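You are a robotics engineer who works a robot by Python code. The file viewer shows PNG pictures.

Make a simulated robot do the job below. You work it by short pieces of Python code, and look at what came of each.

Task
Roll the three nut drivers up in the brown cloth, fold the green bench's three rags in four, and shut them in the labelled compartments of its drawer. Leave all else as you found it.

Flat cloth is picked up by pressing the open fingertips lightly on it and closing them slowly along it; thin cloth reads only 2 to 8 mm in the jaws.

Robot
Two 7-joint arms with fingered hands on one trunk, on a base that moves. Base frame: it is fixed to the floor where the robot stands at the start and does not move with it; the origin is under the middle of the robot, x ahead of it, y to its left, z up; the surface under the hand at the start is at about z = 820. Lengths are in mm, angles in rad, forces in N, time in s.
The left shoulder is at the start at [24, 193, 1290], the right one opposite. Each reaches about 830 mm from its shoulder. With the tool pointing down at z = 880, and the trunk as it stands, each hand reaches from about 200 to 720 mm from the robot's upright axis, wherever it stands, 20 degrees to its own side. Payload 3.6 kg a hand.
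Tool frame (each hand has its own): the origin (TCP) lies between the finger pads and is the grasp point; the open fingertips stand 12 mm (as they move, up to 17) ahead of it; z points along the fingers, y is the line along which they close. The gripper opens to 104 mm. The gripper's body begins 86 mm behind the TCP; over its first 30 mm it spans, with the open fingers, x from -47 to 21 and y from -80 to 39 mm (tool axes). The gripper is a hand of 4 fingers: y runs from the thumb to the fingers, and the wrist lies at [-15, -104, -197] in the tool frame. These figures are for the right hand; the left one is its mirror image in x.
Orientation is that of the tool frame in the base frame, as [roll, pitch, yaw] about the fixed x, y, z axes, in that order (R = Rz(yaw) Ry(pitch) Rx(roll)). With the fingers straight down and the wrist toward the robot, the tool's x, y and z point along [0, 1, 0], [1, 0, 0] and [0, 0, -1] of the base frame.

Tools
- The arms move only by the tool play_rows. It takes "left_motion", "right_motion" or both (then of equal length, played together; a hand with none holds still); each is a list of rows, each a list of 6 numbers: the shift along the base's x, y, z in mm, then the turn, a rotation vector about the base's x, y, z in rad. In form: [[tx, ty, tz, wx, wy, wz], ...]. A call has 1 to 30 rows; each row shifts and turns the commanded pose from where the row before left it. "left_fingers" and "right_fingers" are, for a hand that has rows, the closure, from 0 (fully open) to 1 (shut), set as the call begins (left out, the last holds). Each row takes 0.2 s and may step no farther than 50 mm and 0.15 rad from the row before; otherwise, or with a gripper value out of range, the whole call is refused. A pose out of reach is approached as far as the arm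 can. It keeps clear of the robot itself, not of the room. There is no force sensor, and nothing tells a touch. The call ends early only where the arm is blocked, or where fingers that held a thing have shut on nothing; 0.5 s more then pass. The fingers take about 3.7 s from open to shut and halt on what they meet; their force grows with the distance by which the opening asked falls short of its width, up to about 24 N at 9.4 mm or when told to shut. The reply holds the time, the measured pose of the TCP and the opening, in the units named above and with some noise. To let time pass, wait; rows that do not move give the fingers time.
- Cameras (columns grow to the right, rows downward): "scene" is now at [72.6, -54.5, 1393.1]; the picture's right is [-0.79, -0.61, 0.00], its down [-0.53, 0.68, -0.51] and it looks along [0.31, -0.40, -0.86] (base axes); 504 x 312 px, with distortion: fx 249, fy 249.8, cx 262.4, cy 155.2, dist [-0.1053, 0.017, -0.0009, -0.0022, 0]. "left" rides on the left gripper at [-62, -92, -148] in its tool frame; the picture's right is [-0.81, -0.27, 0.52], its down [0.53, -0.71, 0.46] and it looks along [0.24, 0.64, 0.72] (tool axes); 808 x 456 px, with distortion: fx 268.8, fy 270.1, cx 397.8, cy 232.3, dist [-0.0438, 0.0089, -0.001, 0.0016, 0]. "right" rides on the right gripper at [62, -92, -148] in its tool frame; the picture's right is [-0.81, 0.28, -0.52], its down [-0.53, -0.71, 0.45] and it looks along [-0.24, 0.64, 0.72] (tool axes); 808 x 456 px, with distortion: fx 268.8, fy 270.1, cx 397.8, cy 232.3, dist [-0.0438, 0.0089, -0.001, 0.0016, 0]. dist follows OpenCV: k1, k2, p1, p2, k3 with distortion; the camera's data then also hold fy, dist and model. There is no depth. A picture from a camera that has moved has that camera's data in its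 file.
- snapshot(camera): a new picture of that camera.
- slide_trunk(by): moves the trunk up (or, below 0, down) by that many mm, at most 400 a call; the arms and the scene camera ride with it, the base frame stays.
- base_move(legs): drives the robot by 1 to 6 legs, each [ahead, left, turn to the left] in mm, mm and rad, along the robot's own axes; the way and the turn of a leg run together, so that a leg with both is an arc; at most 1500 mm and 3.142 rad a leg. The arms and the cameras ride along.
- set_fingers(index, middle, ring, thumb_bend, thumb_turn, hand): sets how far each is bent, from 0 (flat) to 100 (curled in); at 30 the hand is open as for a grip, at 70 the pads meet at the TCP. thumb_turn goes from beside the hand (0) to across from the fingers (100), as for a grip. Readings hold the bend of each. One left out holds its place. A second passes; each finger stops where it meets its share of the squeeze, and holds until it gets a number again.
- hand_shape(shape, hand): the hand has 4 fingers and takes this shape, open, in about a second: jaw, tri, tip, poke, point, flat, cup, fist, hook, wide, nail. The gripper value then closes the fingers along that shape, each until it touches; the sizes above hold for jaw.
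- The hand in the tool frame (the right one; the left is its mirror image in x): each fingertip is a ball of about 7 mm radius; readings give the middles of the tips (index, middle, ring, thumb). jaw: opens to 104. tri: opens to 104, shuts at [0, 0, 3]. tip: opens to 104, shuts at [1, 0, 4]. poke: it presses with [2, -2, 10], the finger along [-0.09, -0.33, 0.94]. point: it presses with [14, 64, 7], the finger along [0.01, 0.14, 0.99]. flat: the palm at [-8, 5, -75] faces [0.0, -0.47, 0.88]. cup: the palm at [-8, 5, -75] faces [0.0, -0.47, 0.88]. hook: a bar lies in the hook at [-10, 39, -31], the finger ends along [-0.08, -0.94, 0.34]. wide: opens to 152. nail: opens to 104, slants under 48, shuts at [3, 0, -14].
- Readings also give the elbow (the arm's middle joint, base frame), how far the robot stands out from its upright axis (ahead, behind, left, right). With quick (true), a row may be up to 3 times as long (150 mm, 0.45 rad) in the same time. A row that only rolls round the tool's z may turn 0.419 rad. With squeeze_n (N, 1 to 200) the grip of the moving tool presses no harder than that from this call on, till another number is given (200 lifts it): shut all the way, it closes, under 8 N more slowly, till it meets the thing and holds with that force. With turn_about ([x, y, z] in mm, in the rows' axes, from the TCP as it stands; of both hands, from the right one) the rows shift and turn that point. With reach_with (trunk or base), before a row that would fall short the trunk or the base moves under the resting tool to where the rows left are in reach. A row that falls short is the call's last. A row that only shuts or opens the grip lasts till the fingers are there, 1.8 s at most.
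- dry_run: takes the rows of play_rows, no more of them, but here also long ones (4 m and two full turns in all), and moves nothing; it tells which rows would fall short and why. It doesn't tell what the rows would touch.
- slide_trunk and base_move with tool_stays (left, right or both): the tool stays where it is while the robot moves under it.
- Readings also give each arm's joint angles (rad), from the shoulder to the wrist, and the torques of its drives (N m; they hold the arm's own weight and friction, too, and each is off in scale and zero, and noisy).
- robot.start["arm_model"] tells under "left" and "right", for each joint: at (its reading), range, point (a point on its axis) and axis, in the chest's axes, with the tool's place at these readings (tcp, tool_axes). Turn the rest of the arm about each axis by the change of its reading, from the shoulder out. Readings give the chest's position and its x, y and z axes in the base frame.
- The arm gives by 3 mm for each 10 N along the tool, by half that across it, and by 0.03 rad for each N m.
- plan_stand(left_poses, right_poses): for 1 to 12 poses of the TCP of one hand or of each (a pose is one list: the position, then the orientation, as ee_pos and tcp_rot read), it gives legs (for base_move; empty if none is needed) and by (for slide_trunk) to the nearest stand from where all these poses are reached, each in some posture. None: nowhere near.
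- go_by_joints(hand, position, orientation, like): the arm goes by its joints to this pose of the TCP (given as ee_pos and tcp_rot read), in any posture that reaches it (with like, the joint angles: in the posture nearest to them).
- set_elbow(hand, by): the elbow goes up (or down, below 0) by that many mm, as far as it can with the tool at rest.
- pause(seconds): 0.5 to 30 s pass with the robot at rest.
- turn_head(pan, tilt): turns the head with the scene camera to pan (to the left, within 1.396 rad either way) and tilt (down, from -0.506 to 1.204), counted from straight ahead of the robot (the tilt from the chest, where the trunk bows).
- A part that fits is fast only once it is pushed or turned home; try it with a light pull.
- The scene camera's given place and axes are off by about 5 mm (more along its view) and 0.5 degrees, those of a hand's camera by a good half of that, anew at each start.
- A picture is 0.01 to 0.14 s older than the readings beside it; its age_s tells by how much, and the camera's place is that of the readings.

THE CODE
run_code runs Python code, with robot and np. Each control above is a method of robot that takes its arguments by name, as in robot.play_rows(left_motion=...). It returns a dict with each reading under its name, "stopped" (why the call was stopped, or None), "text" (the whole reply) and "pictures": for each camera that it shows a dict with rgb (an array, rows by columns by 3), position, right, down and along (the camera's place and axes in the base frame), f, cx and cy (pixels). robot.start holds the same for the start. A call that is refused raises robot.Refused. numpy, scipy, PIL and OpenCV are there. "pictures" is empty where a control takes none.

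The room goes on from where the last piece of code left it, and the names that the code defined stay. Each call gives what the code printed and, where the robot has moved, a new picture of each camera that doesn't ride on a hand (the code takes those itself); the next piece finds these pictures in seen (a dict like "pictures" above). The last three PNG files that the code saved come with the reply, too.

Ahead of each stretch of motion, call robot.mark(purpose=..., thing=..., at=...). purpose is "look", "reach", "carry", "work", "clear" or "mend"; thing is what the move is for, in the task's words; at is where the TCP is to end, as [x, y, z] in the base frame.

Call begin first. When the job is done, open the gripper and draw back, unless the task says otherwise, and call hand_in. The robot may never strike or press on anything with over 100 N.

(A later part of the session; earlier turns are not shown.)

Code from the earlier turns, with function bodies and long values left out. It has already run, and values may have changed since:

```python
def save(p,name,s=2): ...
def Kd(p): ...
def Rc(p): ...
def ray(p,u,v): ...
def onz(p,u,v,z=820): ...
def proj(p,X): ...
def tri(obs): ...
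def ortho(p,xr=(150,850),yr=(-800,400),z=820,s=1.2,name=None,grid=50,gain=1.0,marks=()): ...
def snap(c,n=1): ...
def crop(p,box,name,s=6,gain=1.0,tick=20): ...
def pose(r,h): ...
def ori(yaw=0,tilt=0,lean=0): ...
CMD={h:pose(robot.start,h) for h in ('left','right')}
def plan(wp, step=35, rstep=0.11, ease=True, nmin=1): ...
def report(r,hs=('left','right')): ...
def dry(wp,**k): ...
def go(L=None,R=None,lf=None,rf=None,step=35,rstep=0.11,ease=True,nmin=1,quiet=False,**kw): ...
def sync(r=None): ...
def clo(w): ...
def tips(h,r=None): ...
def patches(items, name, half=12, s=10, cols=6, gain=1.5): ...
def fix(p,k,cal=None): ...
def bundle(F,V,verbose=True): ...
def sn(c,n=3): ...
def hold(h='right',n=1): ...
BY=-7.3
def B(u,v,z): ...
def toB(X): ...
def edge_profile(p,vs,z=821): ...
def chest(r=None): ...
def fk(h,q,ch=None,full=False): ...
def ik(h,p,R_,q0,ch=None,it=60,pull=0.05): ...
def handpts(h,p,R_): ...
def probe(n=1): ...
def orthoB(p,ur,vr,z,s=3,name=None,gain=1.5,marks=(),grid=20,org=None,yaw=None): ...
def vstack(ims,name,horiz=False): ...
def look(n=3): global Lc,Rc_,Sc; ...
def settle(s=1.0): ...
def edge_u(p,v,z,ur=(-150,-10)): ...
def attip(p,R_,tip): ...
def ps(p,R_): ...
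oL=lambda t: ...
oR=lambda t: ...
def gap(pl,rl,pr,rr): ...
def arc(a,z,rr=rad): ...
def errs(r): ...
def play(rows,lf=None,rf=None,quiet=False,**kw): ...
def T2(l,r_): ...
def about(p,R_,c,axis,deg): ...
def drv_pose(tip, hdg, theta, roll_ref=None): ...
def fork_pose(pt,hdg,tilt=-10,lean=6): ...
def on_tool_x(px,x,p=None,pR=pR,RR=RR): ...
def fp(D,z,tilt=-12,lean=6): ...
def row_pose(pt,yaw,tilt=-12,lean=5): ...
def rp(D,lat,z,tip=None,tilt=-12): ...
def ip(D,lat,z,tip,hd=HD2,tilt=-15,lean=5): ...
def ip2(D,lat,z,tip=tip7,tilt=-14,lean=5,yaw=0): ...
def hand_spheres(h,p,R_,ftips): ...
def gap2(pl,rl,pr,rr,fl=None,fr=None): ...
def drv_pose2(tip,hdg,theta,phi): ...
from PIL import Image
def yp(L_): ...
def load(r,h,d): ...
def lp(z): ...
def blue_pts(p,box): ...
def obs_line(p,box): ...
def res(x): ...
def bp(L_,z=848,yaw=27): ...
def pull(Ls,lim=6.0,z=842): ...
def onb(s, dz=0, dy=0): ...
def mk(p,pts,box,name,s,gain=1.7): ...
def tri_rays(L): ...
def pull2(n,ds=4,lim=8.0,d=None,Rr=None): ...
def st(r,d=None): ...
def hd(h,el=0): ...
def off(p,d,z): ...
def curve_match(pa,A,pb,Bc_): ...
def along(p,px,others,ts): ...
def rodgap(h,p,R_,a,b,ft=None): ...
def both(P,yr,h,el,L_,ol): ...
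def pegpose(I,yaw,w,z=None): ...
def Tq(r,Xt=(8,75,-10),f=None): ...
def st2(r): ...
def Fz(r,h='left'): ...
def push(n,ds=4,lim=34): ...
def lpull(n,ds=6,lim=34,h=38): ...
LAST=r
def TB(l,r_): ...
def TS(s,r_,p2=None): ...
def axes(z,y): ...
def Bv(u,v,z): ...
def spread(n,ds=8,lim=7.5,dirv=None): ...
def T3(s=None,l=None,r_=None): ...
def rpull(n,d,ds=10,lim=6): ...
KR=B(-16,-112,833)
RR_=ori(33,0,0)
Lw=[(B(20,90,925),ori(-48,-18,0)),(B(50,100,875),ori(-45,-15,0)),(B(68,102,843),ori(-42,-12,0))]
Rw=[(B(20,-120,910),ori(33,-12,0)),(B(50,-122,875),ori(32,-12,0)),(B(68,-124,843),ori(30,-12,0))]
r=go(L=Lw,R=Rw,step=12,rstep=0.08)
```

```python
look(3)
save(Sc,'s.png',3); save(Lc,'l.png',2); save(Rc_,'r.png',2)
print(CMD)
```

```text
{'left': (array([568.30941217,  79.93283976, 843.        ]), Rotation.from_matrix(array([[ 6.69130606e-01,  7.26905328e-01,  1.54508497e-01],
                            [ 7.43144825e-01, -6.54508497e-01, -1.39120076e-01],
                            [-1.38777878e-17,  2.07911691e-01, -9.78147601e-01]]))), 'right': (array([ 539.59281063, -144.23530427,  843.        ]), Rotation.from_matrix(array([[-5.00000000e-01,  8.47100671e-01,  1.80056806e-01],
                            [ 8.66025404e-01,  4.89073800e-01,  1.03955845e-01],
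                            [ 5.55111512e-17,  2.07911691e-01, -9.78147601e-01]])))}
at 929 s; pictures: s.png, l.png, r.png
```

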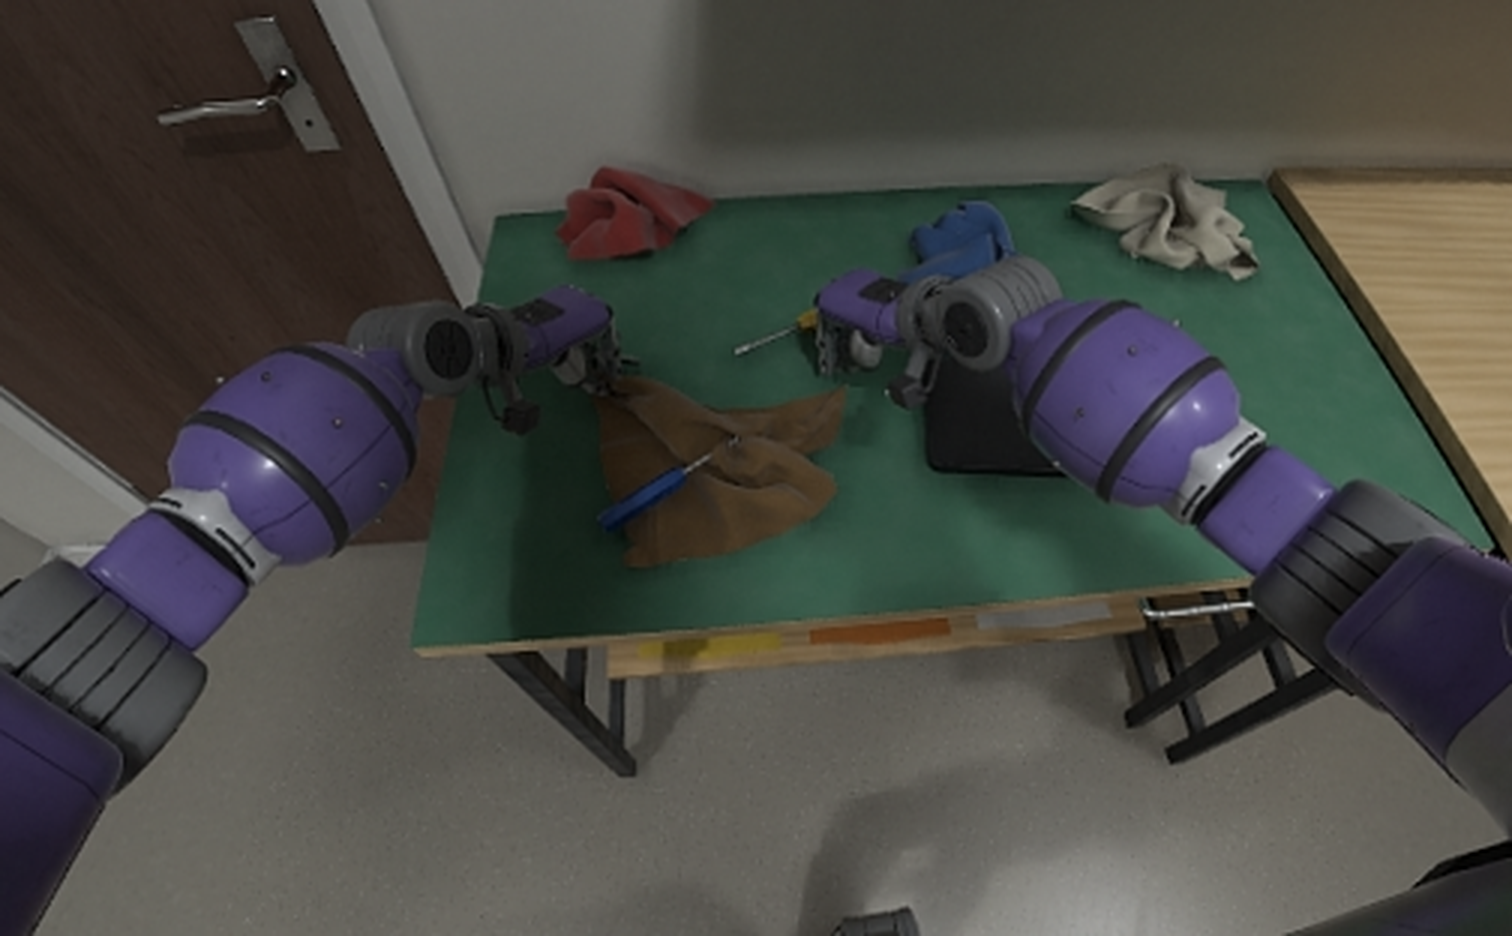

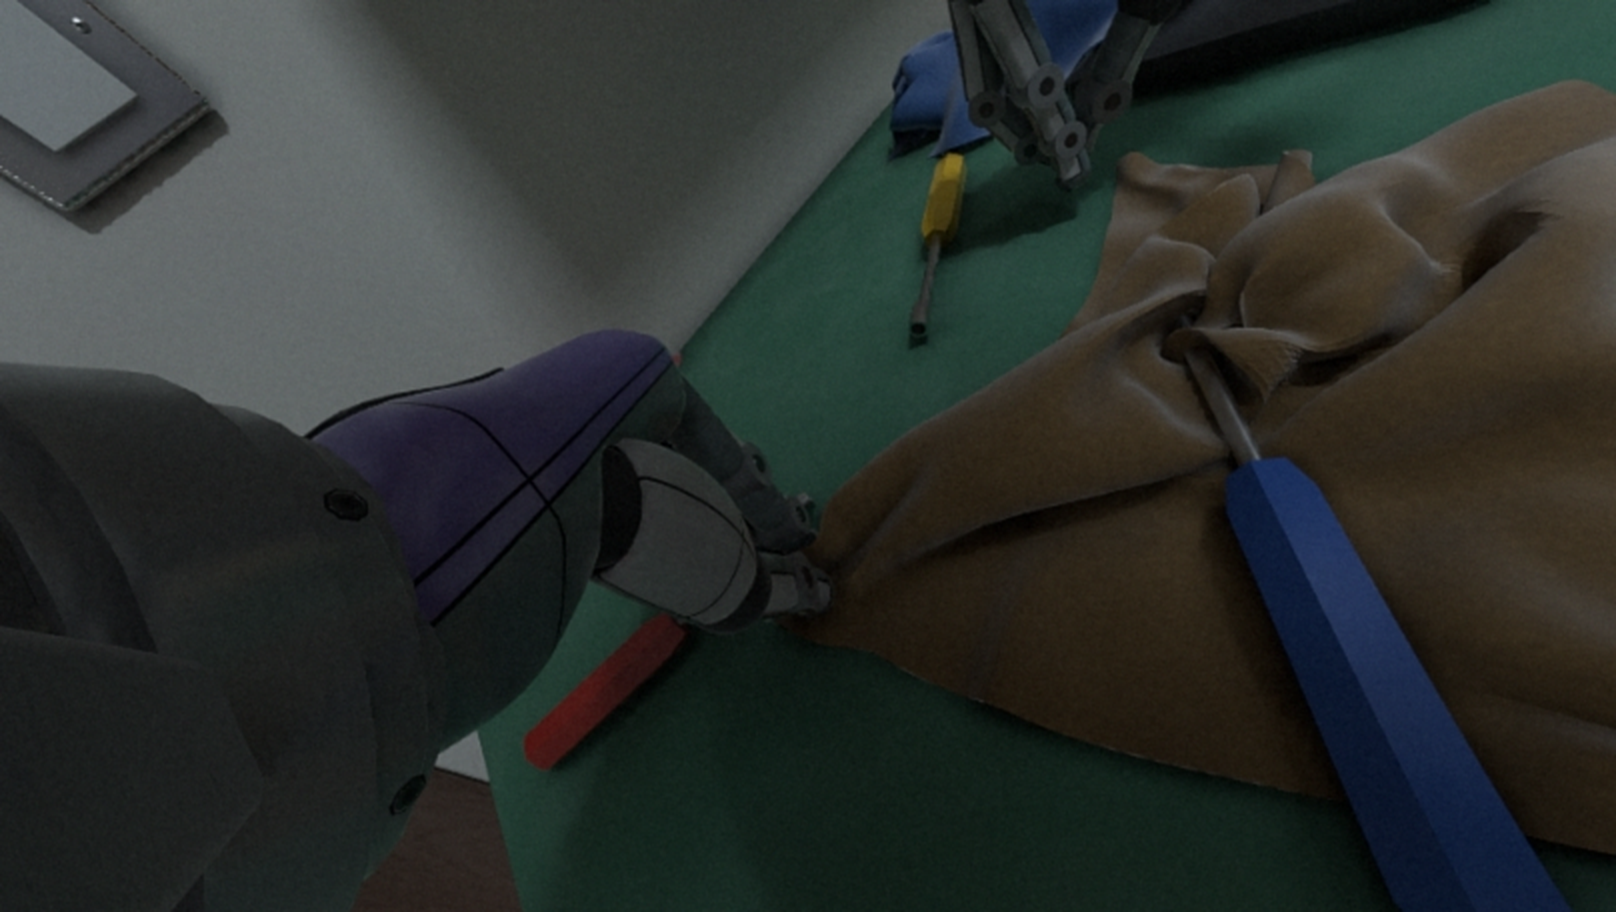

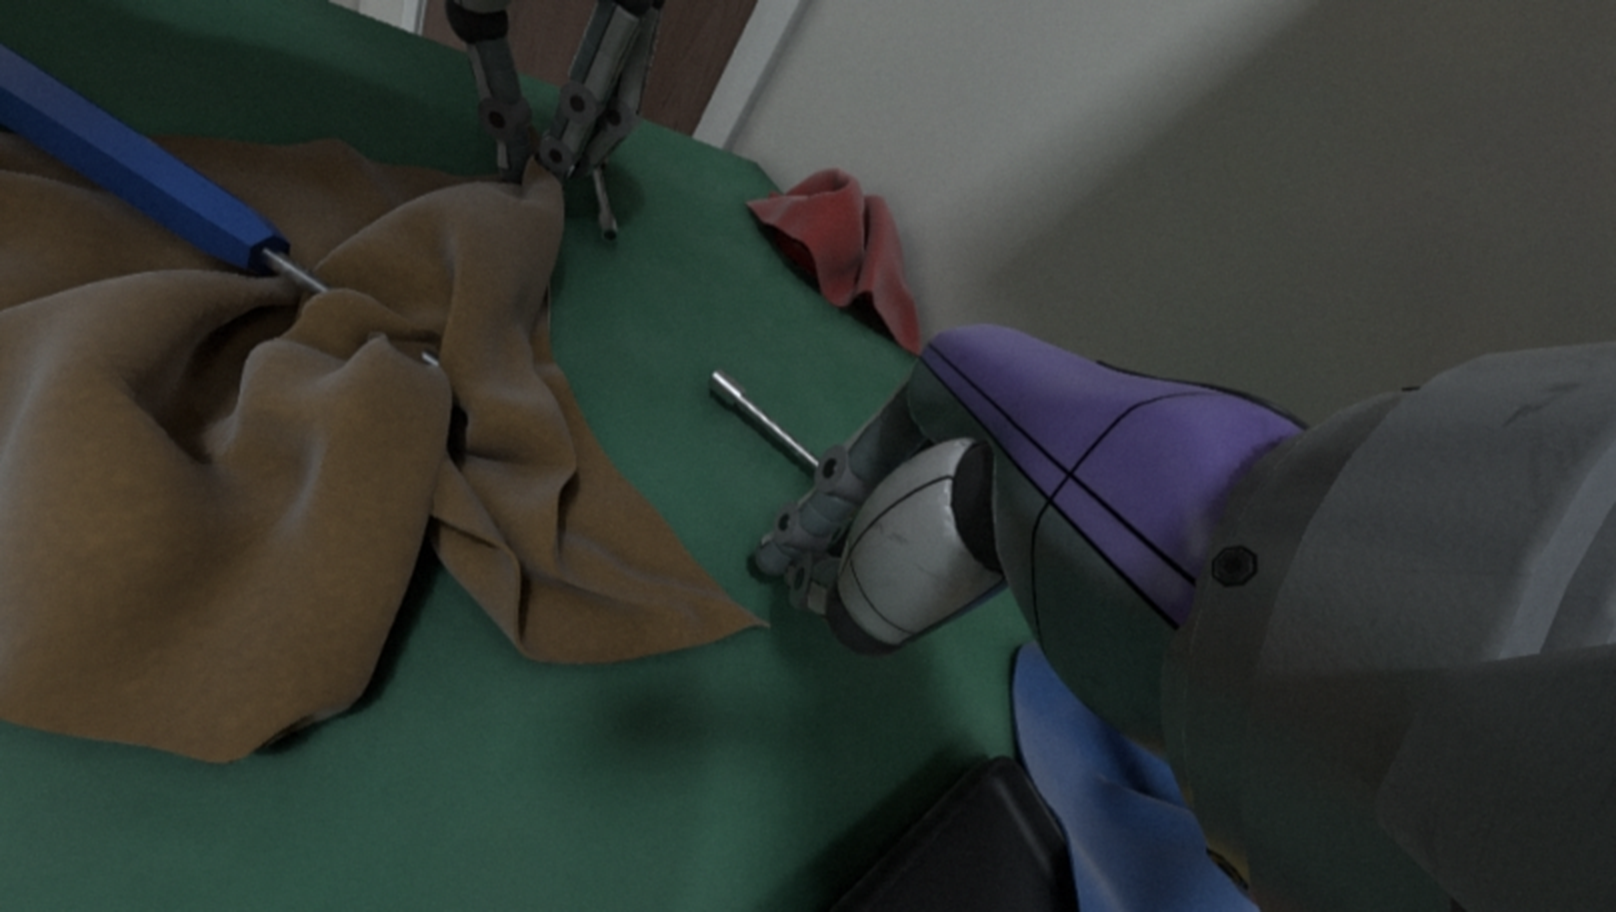

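```python
orthoB(Sc,(-180,200),(-220,260),823,3,'o1.png',1.5)
orthoB(Rc_,(-180,200),(-220,260),823,3,'o2.png',1.7)
orthoB(Lc,(-180,200),(-220,260),823,3,'o3.png',1.7)
print(LAST.keys())
print(LAST['left_fingertips'],LAST['right_fingertips'])
```

```text
dict_keys(['stopped', 'text', 'clock', 'left_ee_pos', 'left_tcp_rot', 'left_gripper_width', 'left_shape', 'left_bend', 'left_fingertips', 'left_joint angles', 'left_joint torques', 'left_elbow', 'right_ee_pos', 'right_tcp_rot', 'right_gripper_width', 'right_shape', 'right_bend', 'right_fingertips', 'right_joint angles', 'right_joint torques', 'right_elbow', "left joints allow a turn about the tool's z of", "right joints allow a turn about the tool's z of", 'trunk travel left (down, up)', 'robot x, y, heading', 'stands out', 'chest position', 'chest axes', 'head pan, tilt', 'pictures'])
[[-5.6, 4.8, 4.9], [6.5, 1.9, 5.0], [27.9, -0.3, -0.1], [-2.5, -10.0, 3.3]] [[9.5, 2.2, 3.9], [-11.7, 1.9, 2.0], [-27.5, 4.4, 0.4], [-0.8, 0.1, -2.4]]
at 929 s; pictures: o1.png, o2.png, o3.png
```

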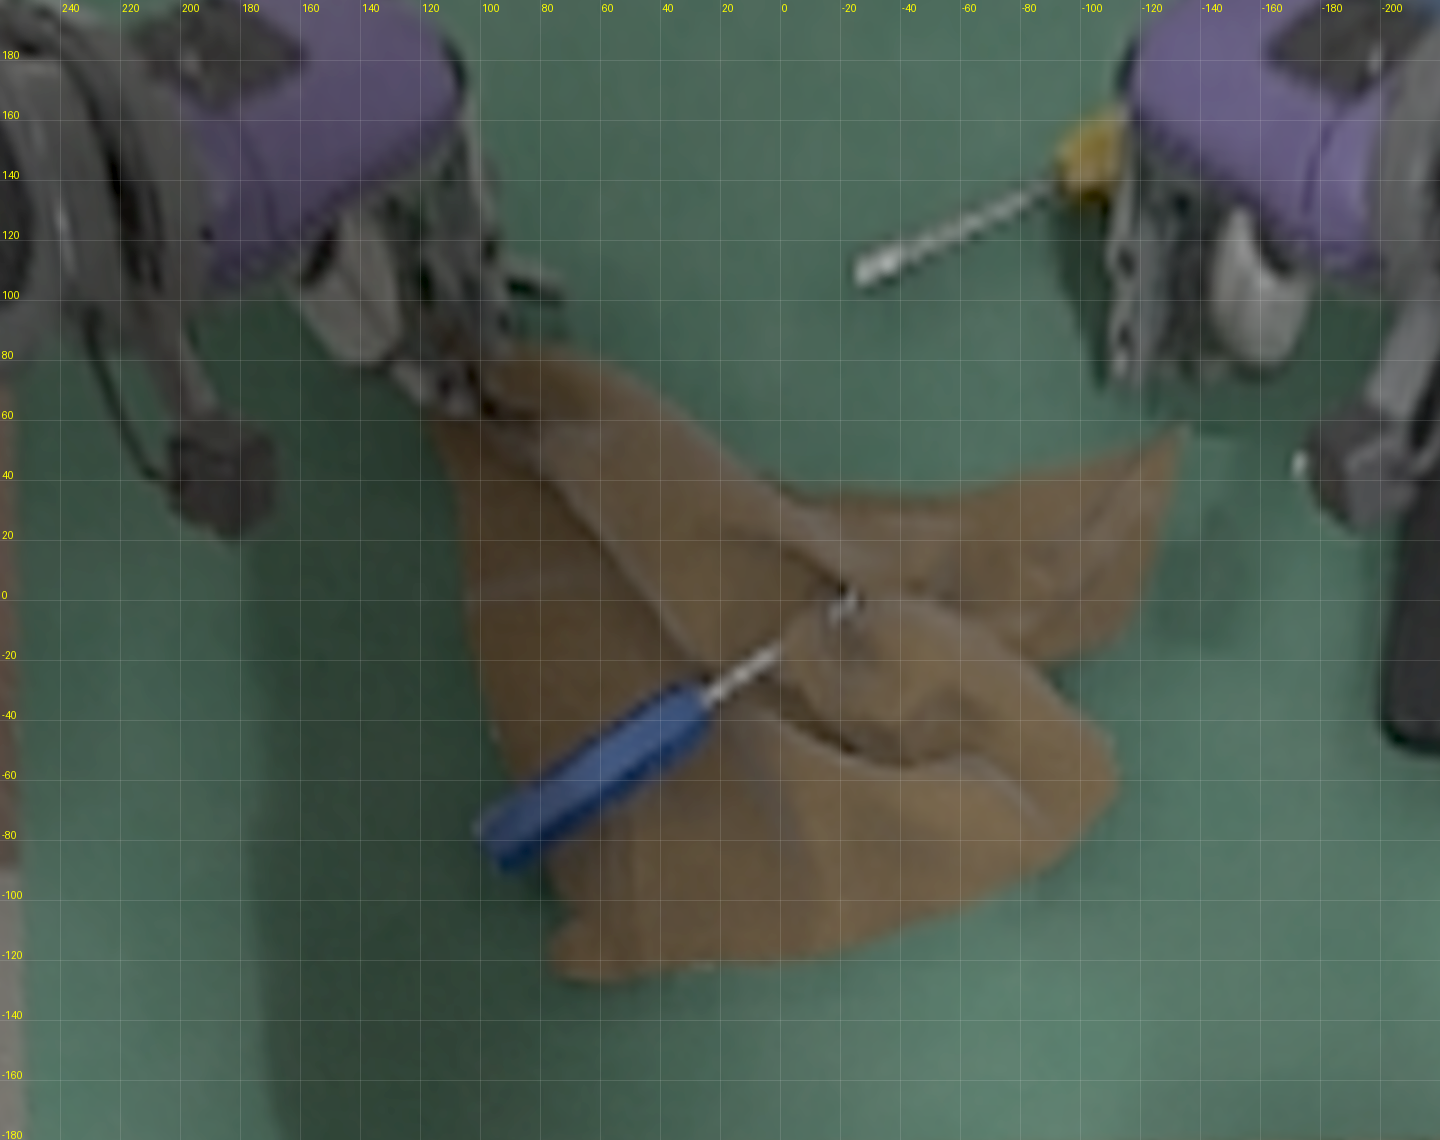

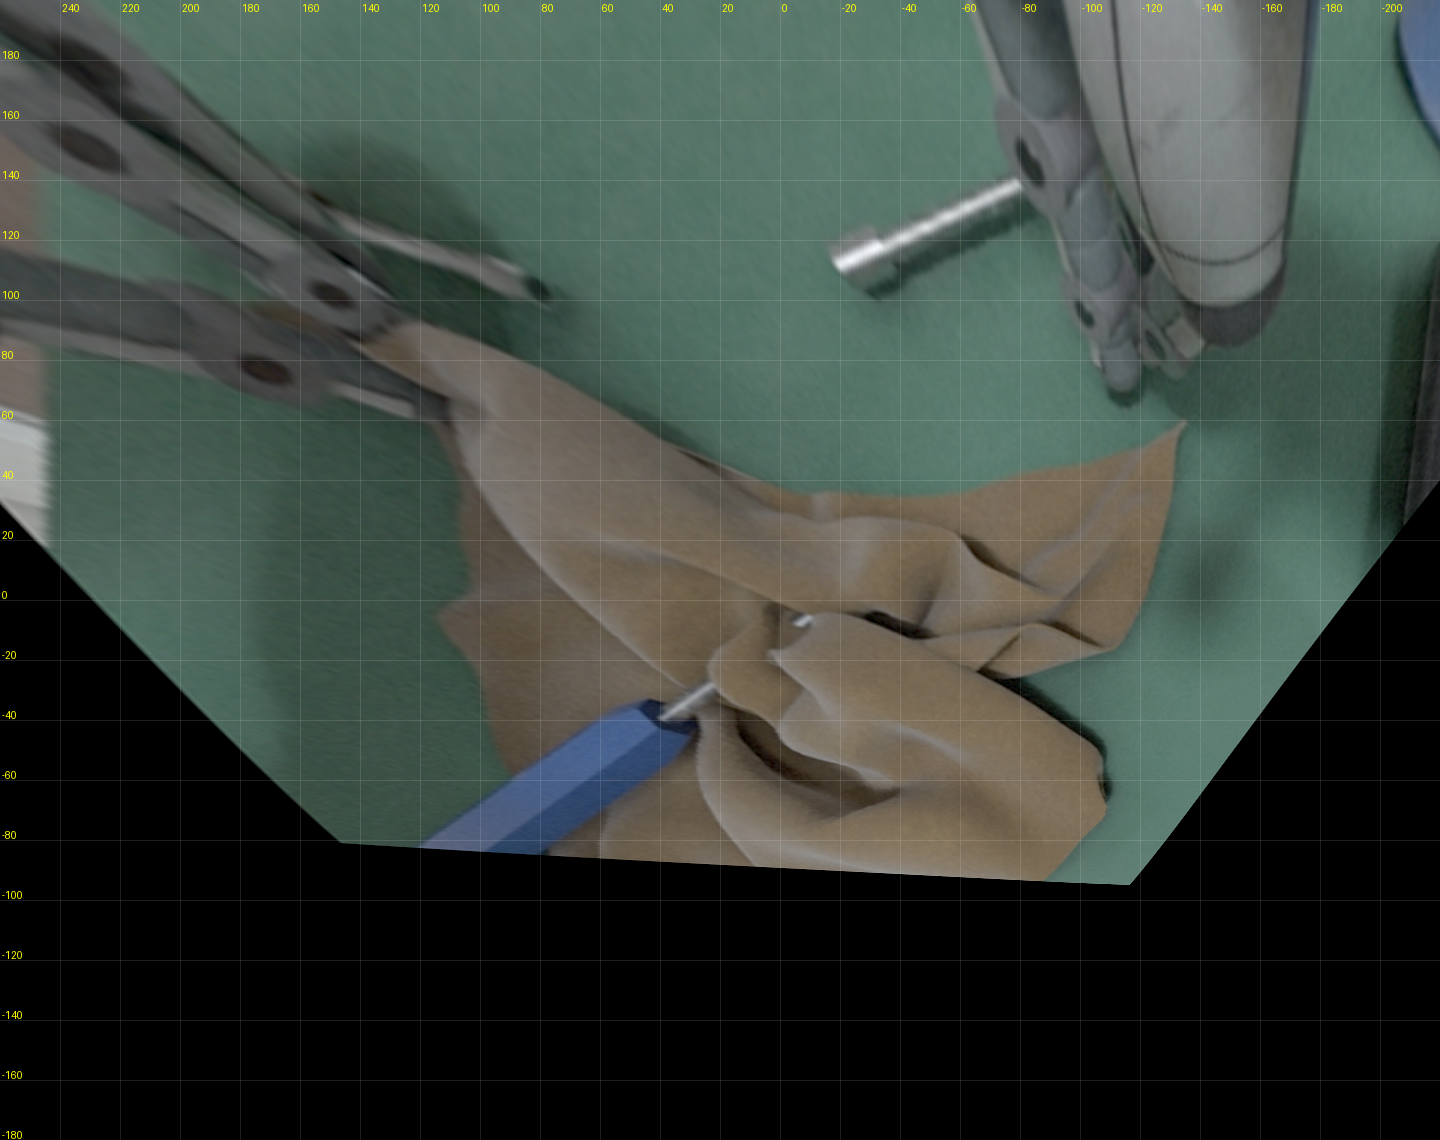

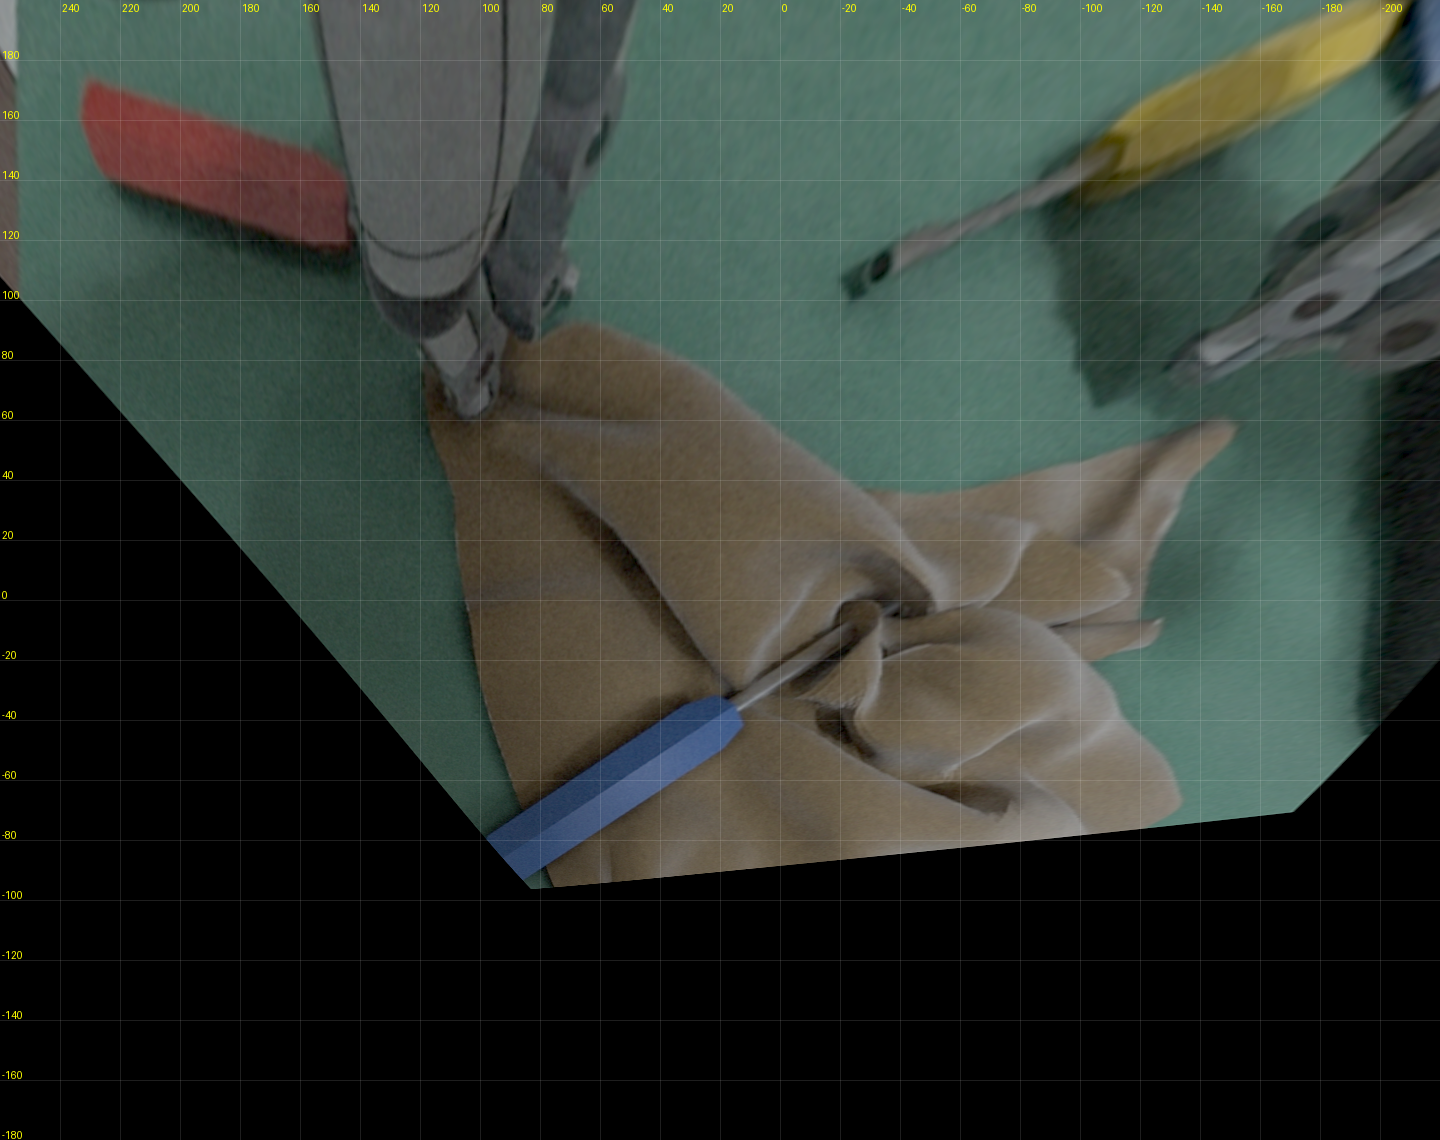

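```python
a=orthoB(Sc,(-130,40),(-60,140),832,3,None,1.6); b=orthoB(Lc,(-130,40),(-60,140),832,3,None,1.8); c=orthoB(Rc_,(-130,40),(-60,140),832,3,None,1.8)
I=Image.new('RGB',(a.width*3,a.height)); [I.paste(x,(i*a.width,0)) for i,x in enumerate((a,b,c))]; I.save('o1.png')
print(T3(None,(628,230),(133,127)))
crop(Lc,(520,100,760,260),'l.png',6,1.8); crop(Rc_,(100,100,340,260),'r.png',6,1.8)
```

```text
(array([-40.,  23., 834.]), array([1.2, 1.2]), 134)
at 929 s; pictures: o1.png, l.png, r.png
```

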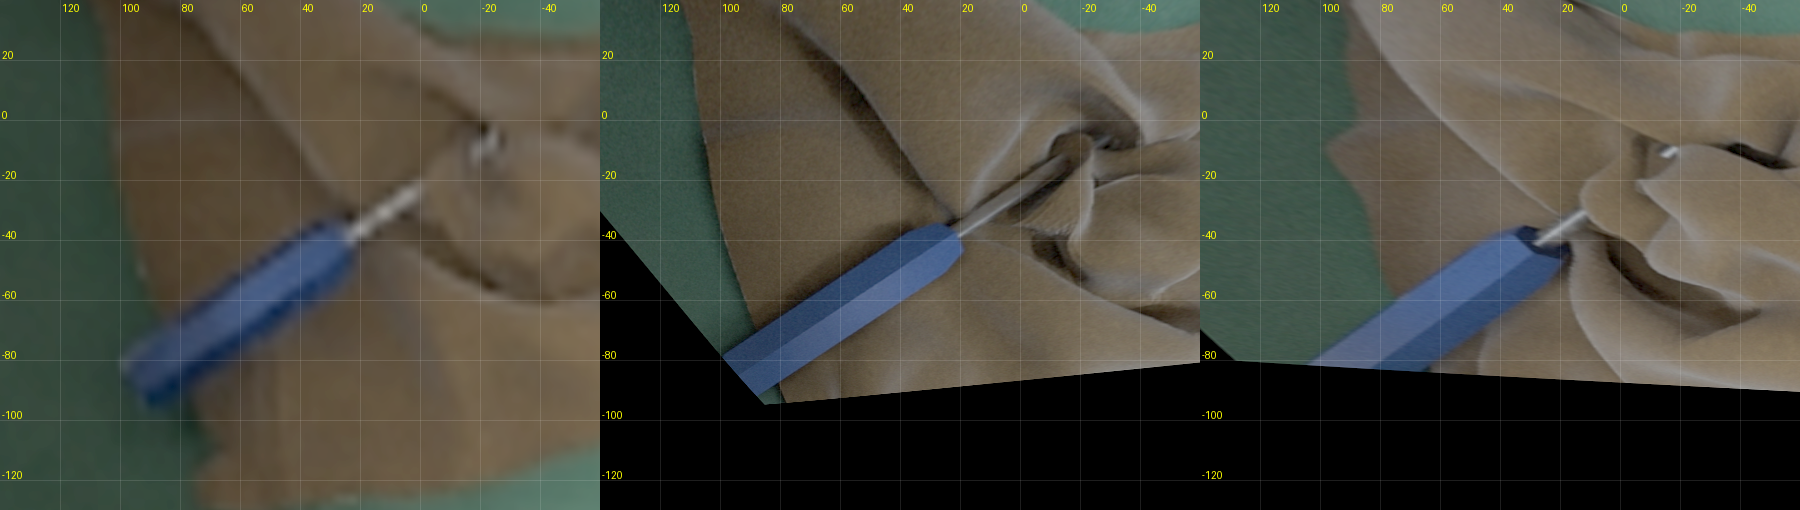

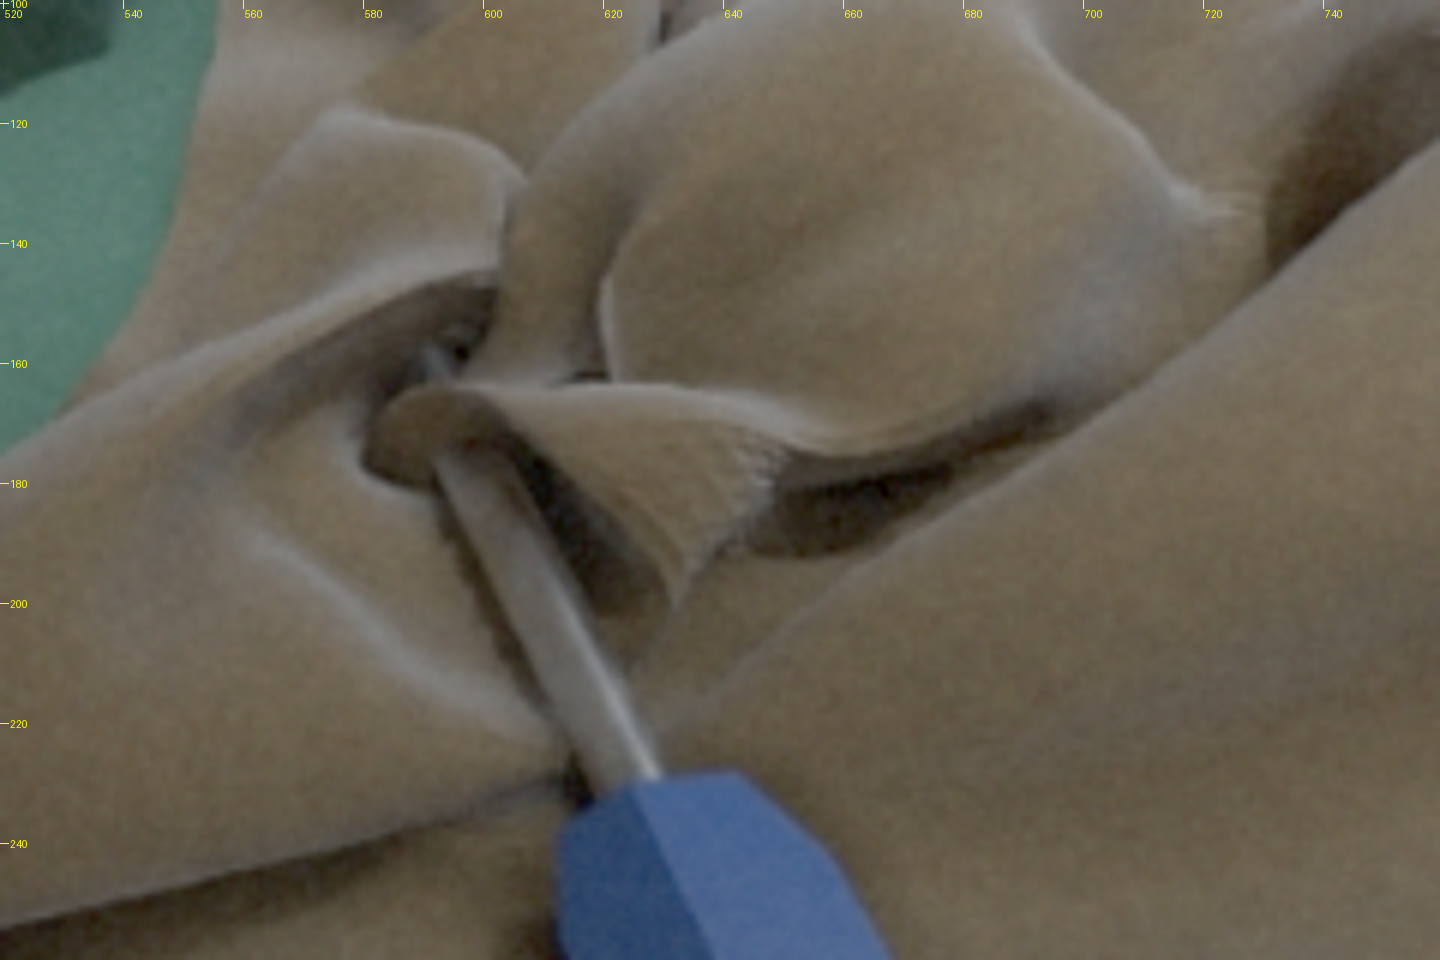

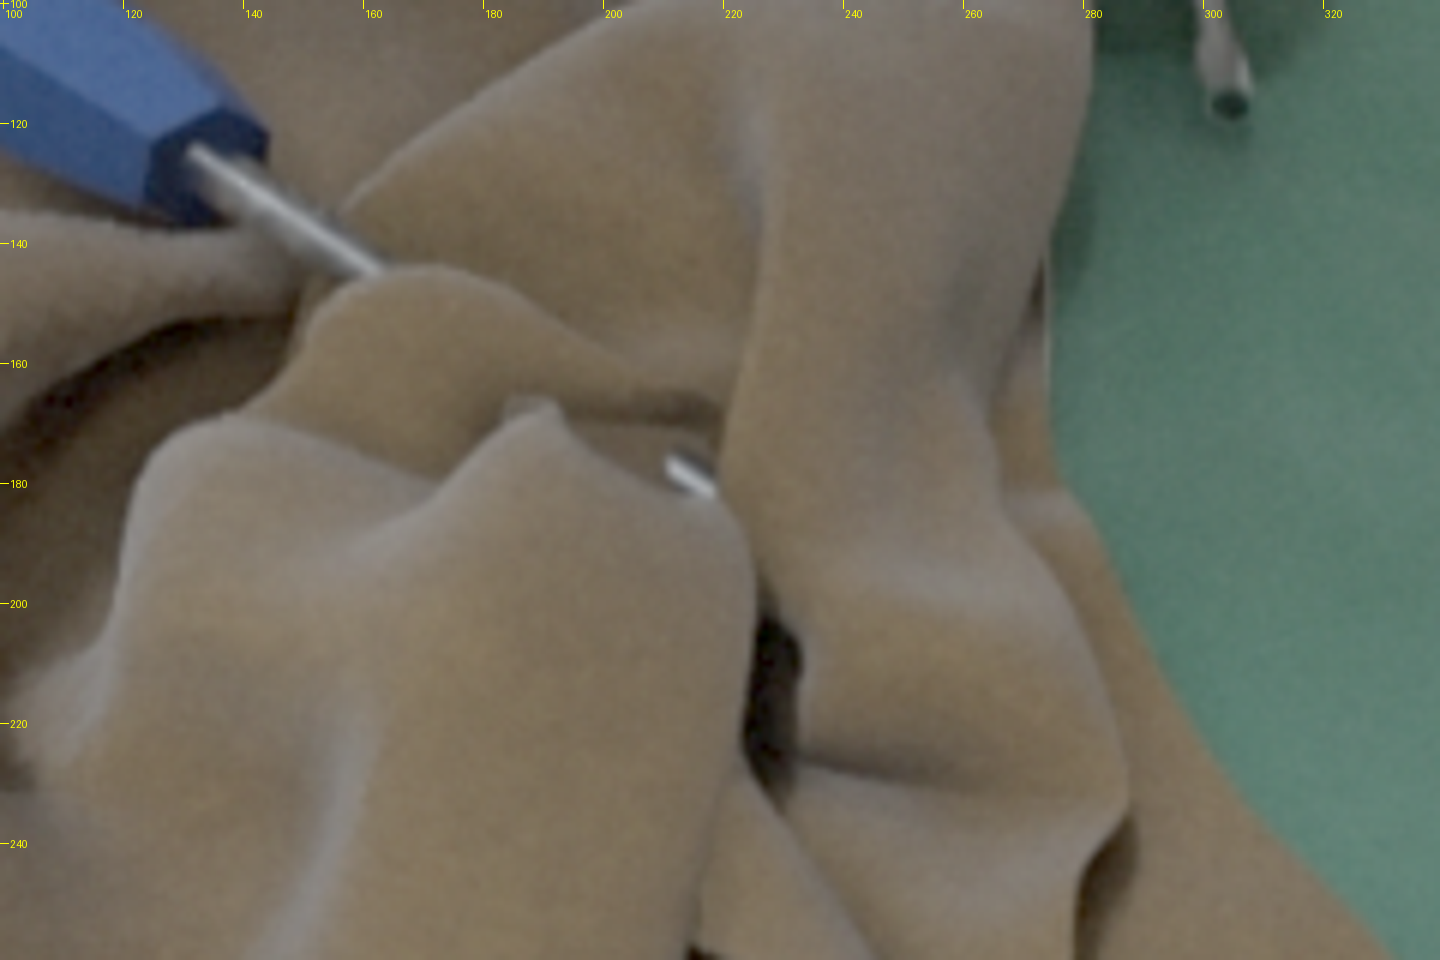

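```python
pR=B(23,-100,833); oR=ori(36.5,0,0)
pL=B(-64.5,60,836.5); oL=ori(33.7+BY if abs(BY)>1 else 26.4,0,0)
print(BY,gap2(pL,oL,pR,oR))
robot.mark(purpose='reach',thing='brown cloth',at=pR.tolist())
go(L=[(B(72,110,842),CMD['left'][1]),(B(76,118,838),ori(-42,-6,0))],R=[(B(58,-120,862),ori(32,-8,0)),(pR+[0,0,27],oR)],rf=clo(76),step=22,nmin=6)
look(2)
tips=[CMD['right'][0]-[0,0,27]+CMD['right'][1].apply(t) for t in LAST['right_fingertips']]
print([toB(t).round() for t in tips])
orthoB(Rc_,(-80,120),(-190,20),823,4,'o2.png',1.7,marks=[np.r_[t[:2],823] for t in tips])
```

```text
-7.3 (np.float64(35.0), 28, 28)
left pos [578.1  94.4 838.7] err [-0.2 -0.4  0.7] rerr [-0.1 -0.2  0. ] w 0.0 bend [68.0, 71.0, 72.0, 70.0, 100.0] elbow [237.0, 289.0, 1106.0]
right pos [ 498.  -114.7  860.2] err [-0.   0.   0.2] rerr [-0.4  0.1  0.3] w 75.9 bend [41.0, 41.0, 41.0, 42.0, 99.0] elbow [173.0, -333.0, 1069.0]
["left joints allow a turn about the tool's z of: [0.349, 0.0]", "right joints allow a turn about the tool's z of: [2.618, -1.222]"]
[array([ 50., -65., 828.]), array([ 63., -77., 829.]), array([ 76., -89., 833.]), array([ -10., -132.,  830.])]
at 931 s; pictures: scene, o2.png
```

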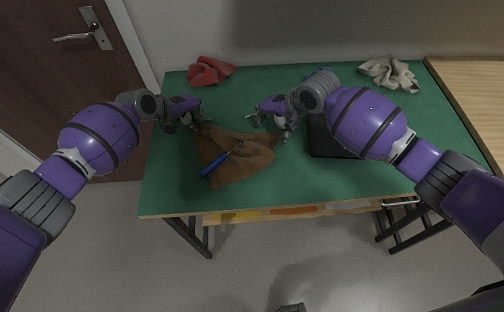

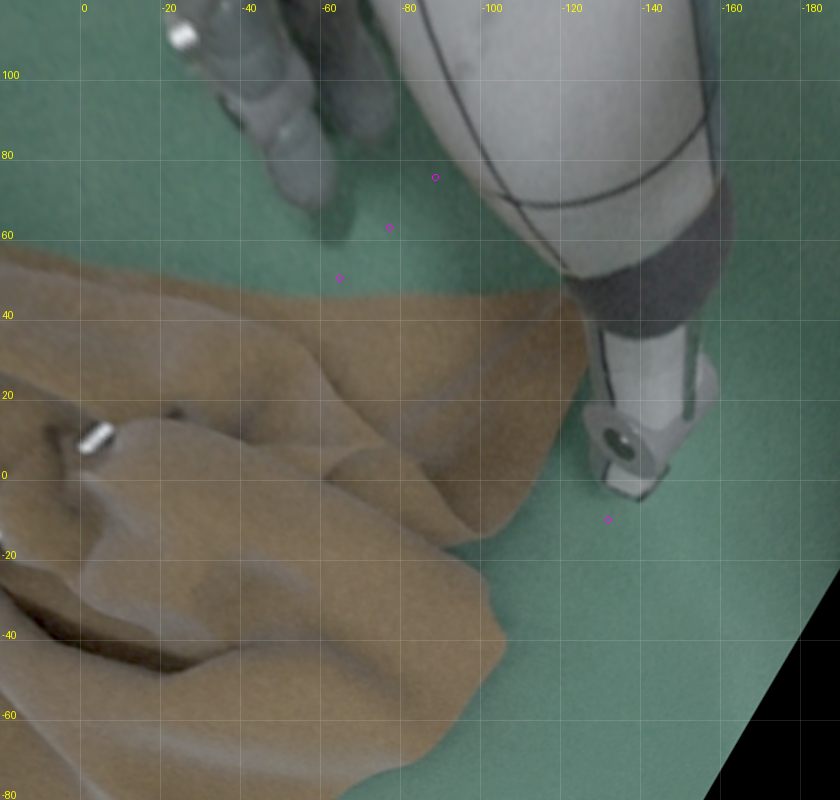

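```python
pR=B(27,-96,832.6)
go(R=[(pR+[0,0,10],oR),(pR,oR)],step=[14,6],quiet=True)
robot.mark(purpose='work',thing='brown cloth',at=pR.tolist())
r=play(hold('right',1),rf=1.0,quiet=True)
r=play(hold(['left','right'],4),lf=clo(42),rf=1.0)
robot.mark(purpose='clear',thing='brown cloth',at=B(70,125,880).tolist())
go(L=[(B(76,120,860),ori(-40,-4,0)),(B(55,118,885),ori(-30,0,0))],R=[(pR+[0,0,4],oR),(pR+[0,0,8],oR)],step=20)
look(2)
print(LAST['right_fingertips'])
orthoB(Sc,(-180,200),(-220,260),830,3,'o1.png',1.5); save(Rc_,'r.png',2); save(Lc,'l.png',2)
```

```text
left pos [578.2  94.8 838.7] err [-0.1  0.   0.7] rerr [-0.1 -0.2  0. ] w 42.3 bend [54.0, 54.0, 54.0, 53.0, 100.0] elbow [236.0, 289.0, 1106.0]
right pos [ 503.  -111.3  833.9] err [ 0.5 -0.   1.3] rerr [-0.2 -0.1  0.2] w 0.0 bend [68.0, 70.0, 72.0, 70.0, 100.0] elbow [174.0, -321.0, 1062.0]
["left joints allow a turn about the tool's z of: [0.349, 0.0]", "right joints allow a turn about the tool's z of: [2.443, -1.047]"]
left pos [557.6  97.4 885.5] err [ 0.2 -0.1  0.5] rerr [ 0.2 -0.   0.1] w 42.3 bend [54.0, 54.0, 54.0, 53.0, 100.0] elbow [236.0, 320.0, 1124.0]
right pos [ 502.7 -111.7  840.4] err [ 0.2 -0.4 -0.2] rerr [-0.3  0.   0.1] w 0.0 bend [68.0, 69.0, 72.0, 70.0, 100.0] elbow [175.0, -323.0, 1063.0]
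["left joints allow a turn about the tool's z of: [0.873, -1.92]", "right joints allow a turn about the tool's z of: [2.443, -1.222]"]
[[5.3, 5.4, 4.7], [-11.9, 5.4, 5.0], [-27.7, 0.0, -0.5], [-0.4, -8.9, 3.2]]
at 939 s; pictures: scene, o1.png, r.png, l.png
```

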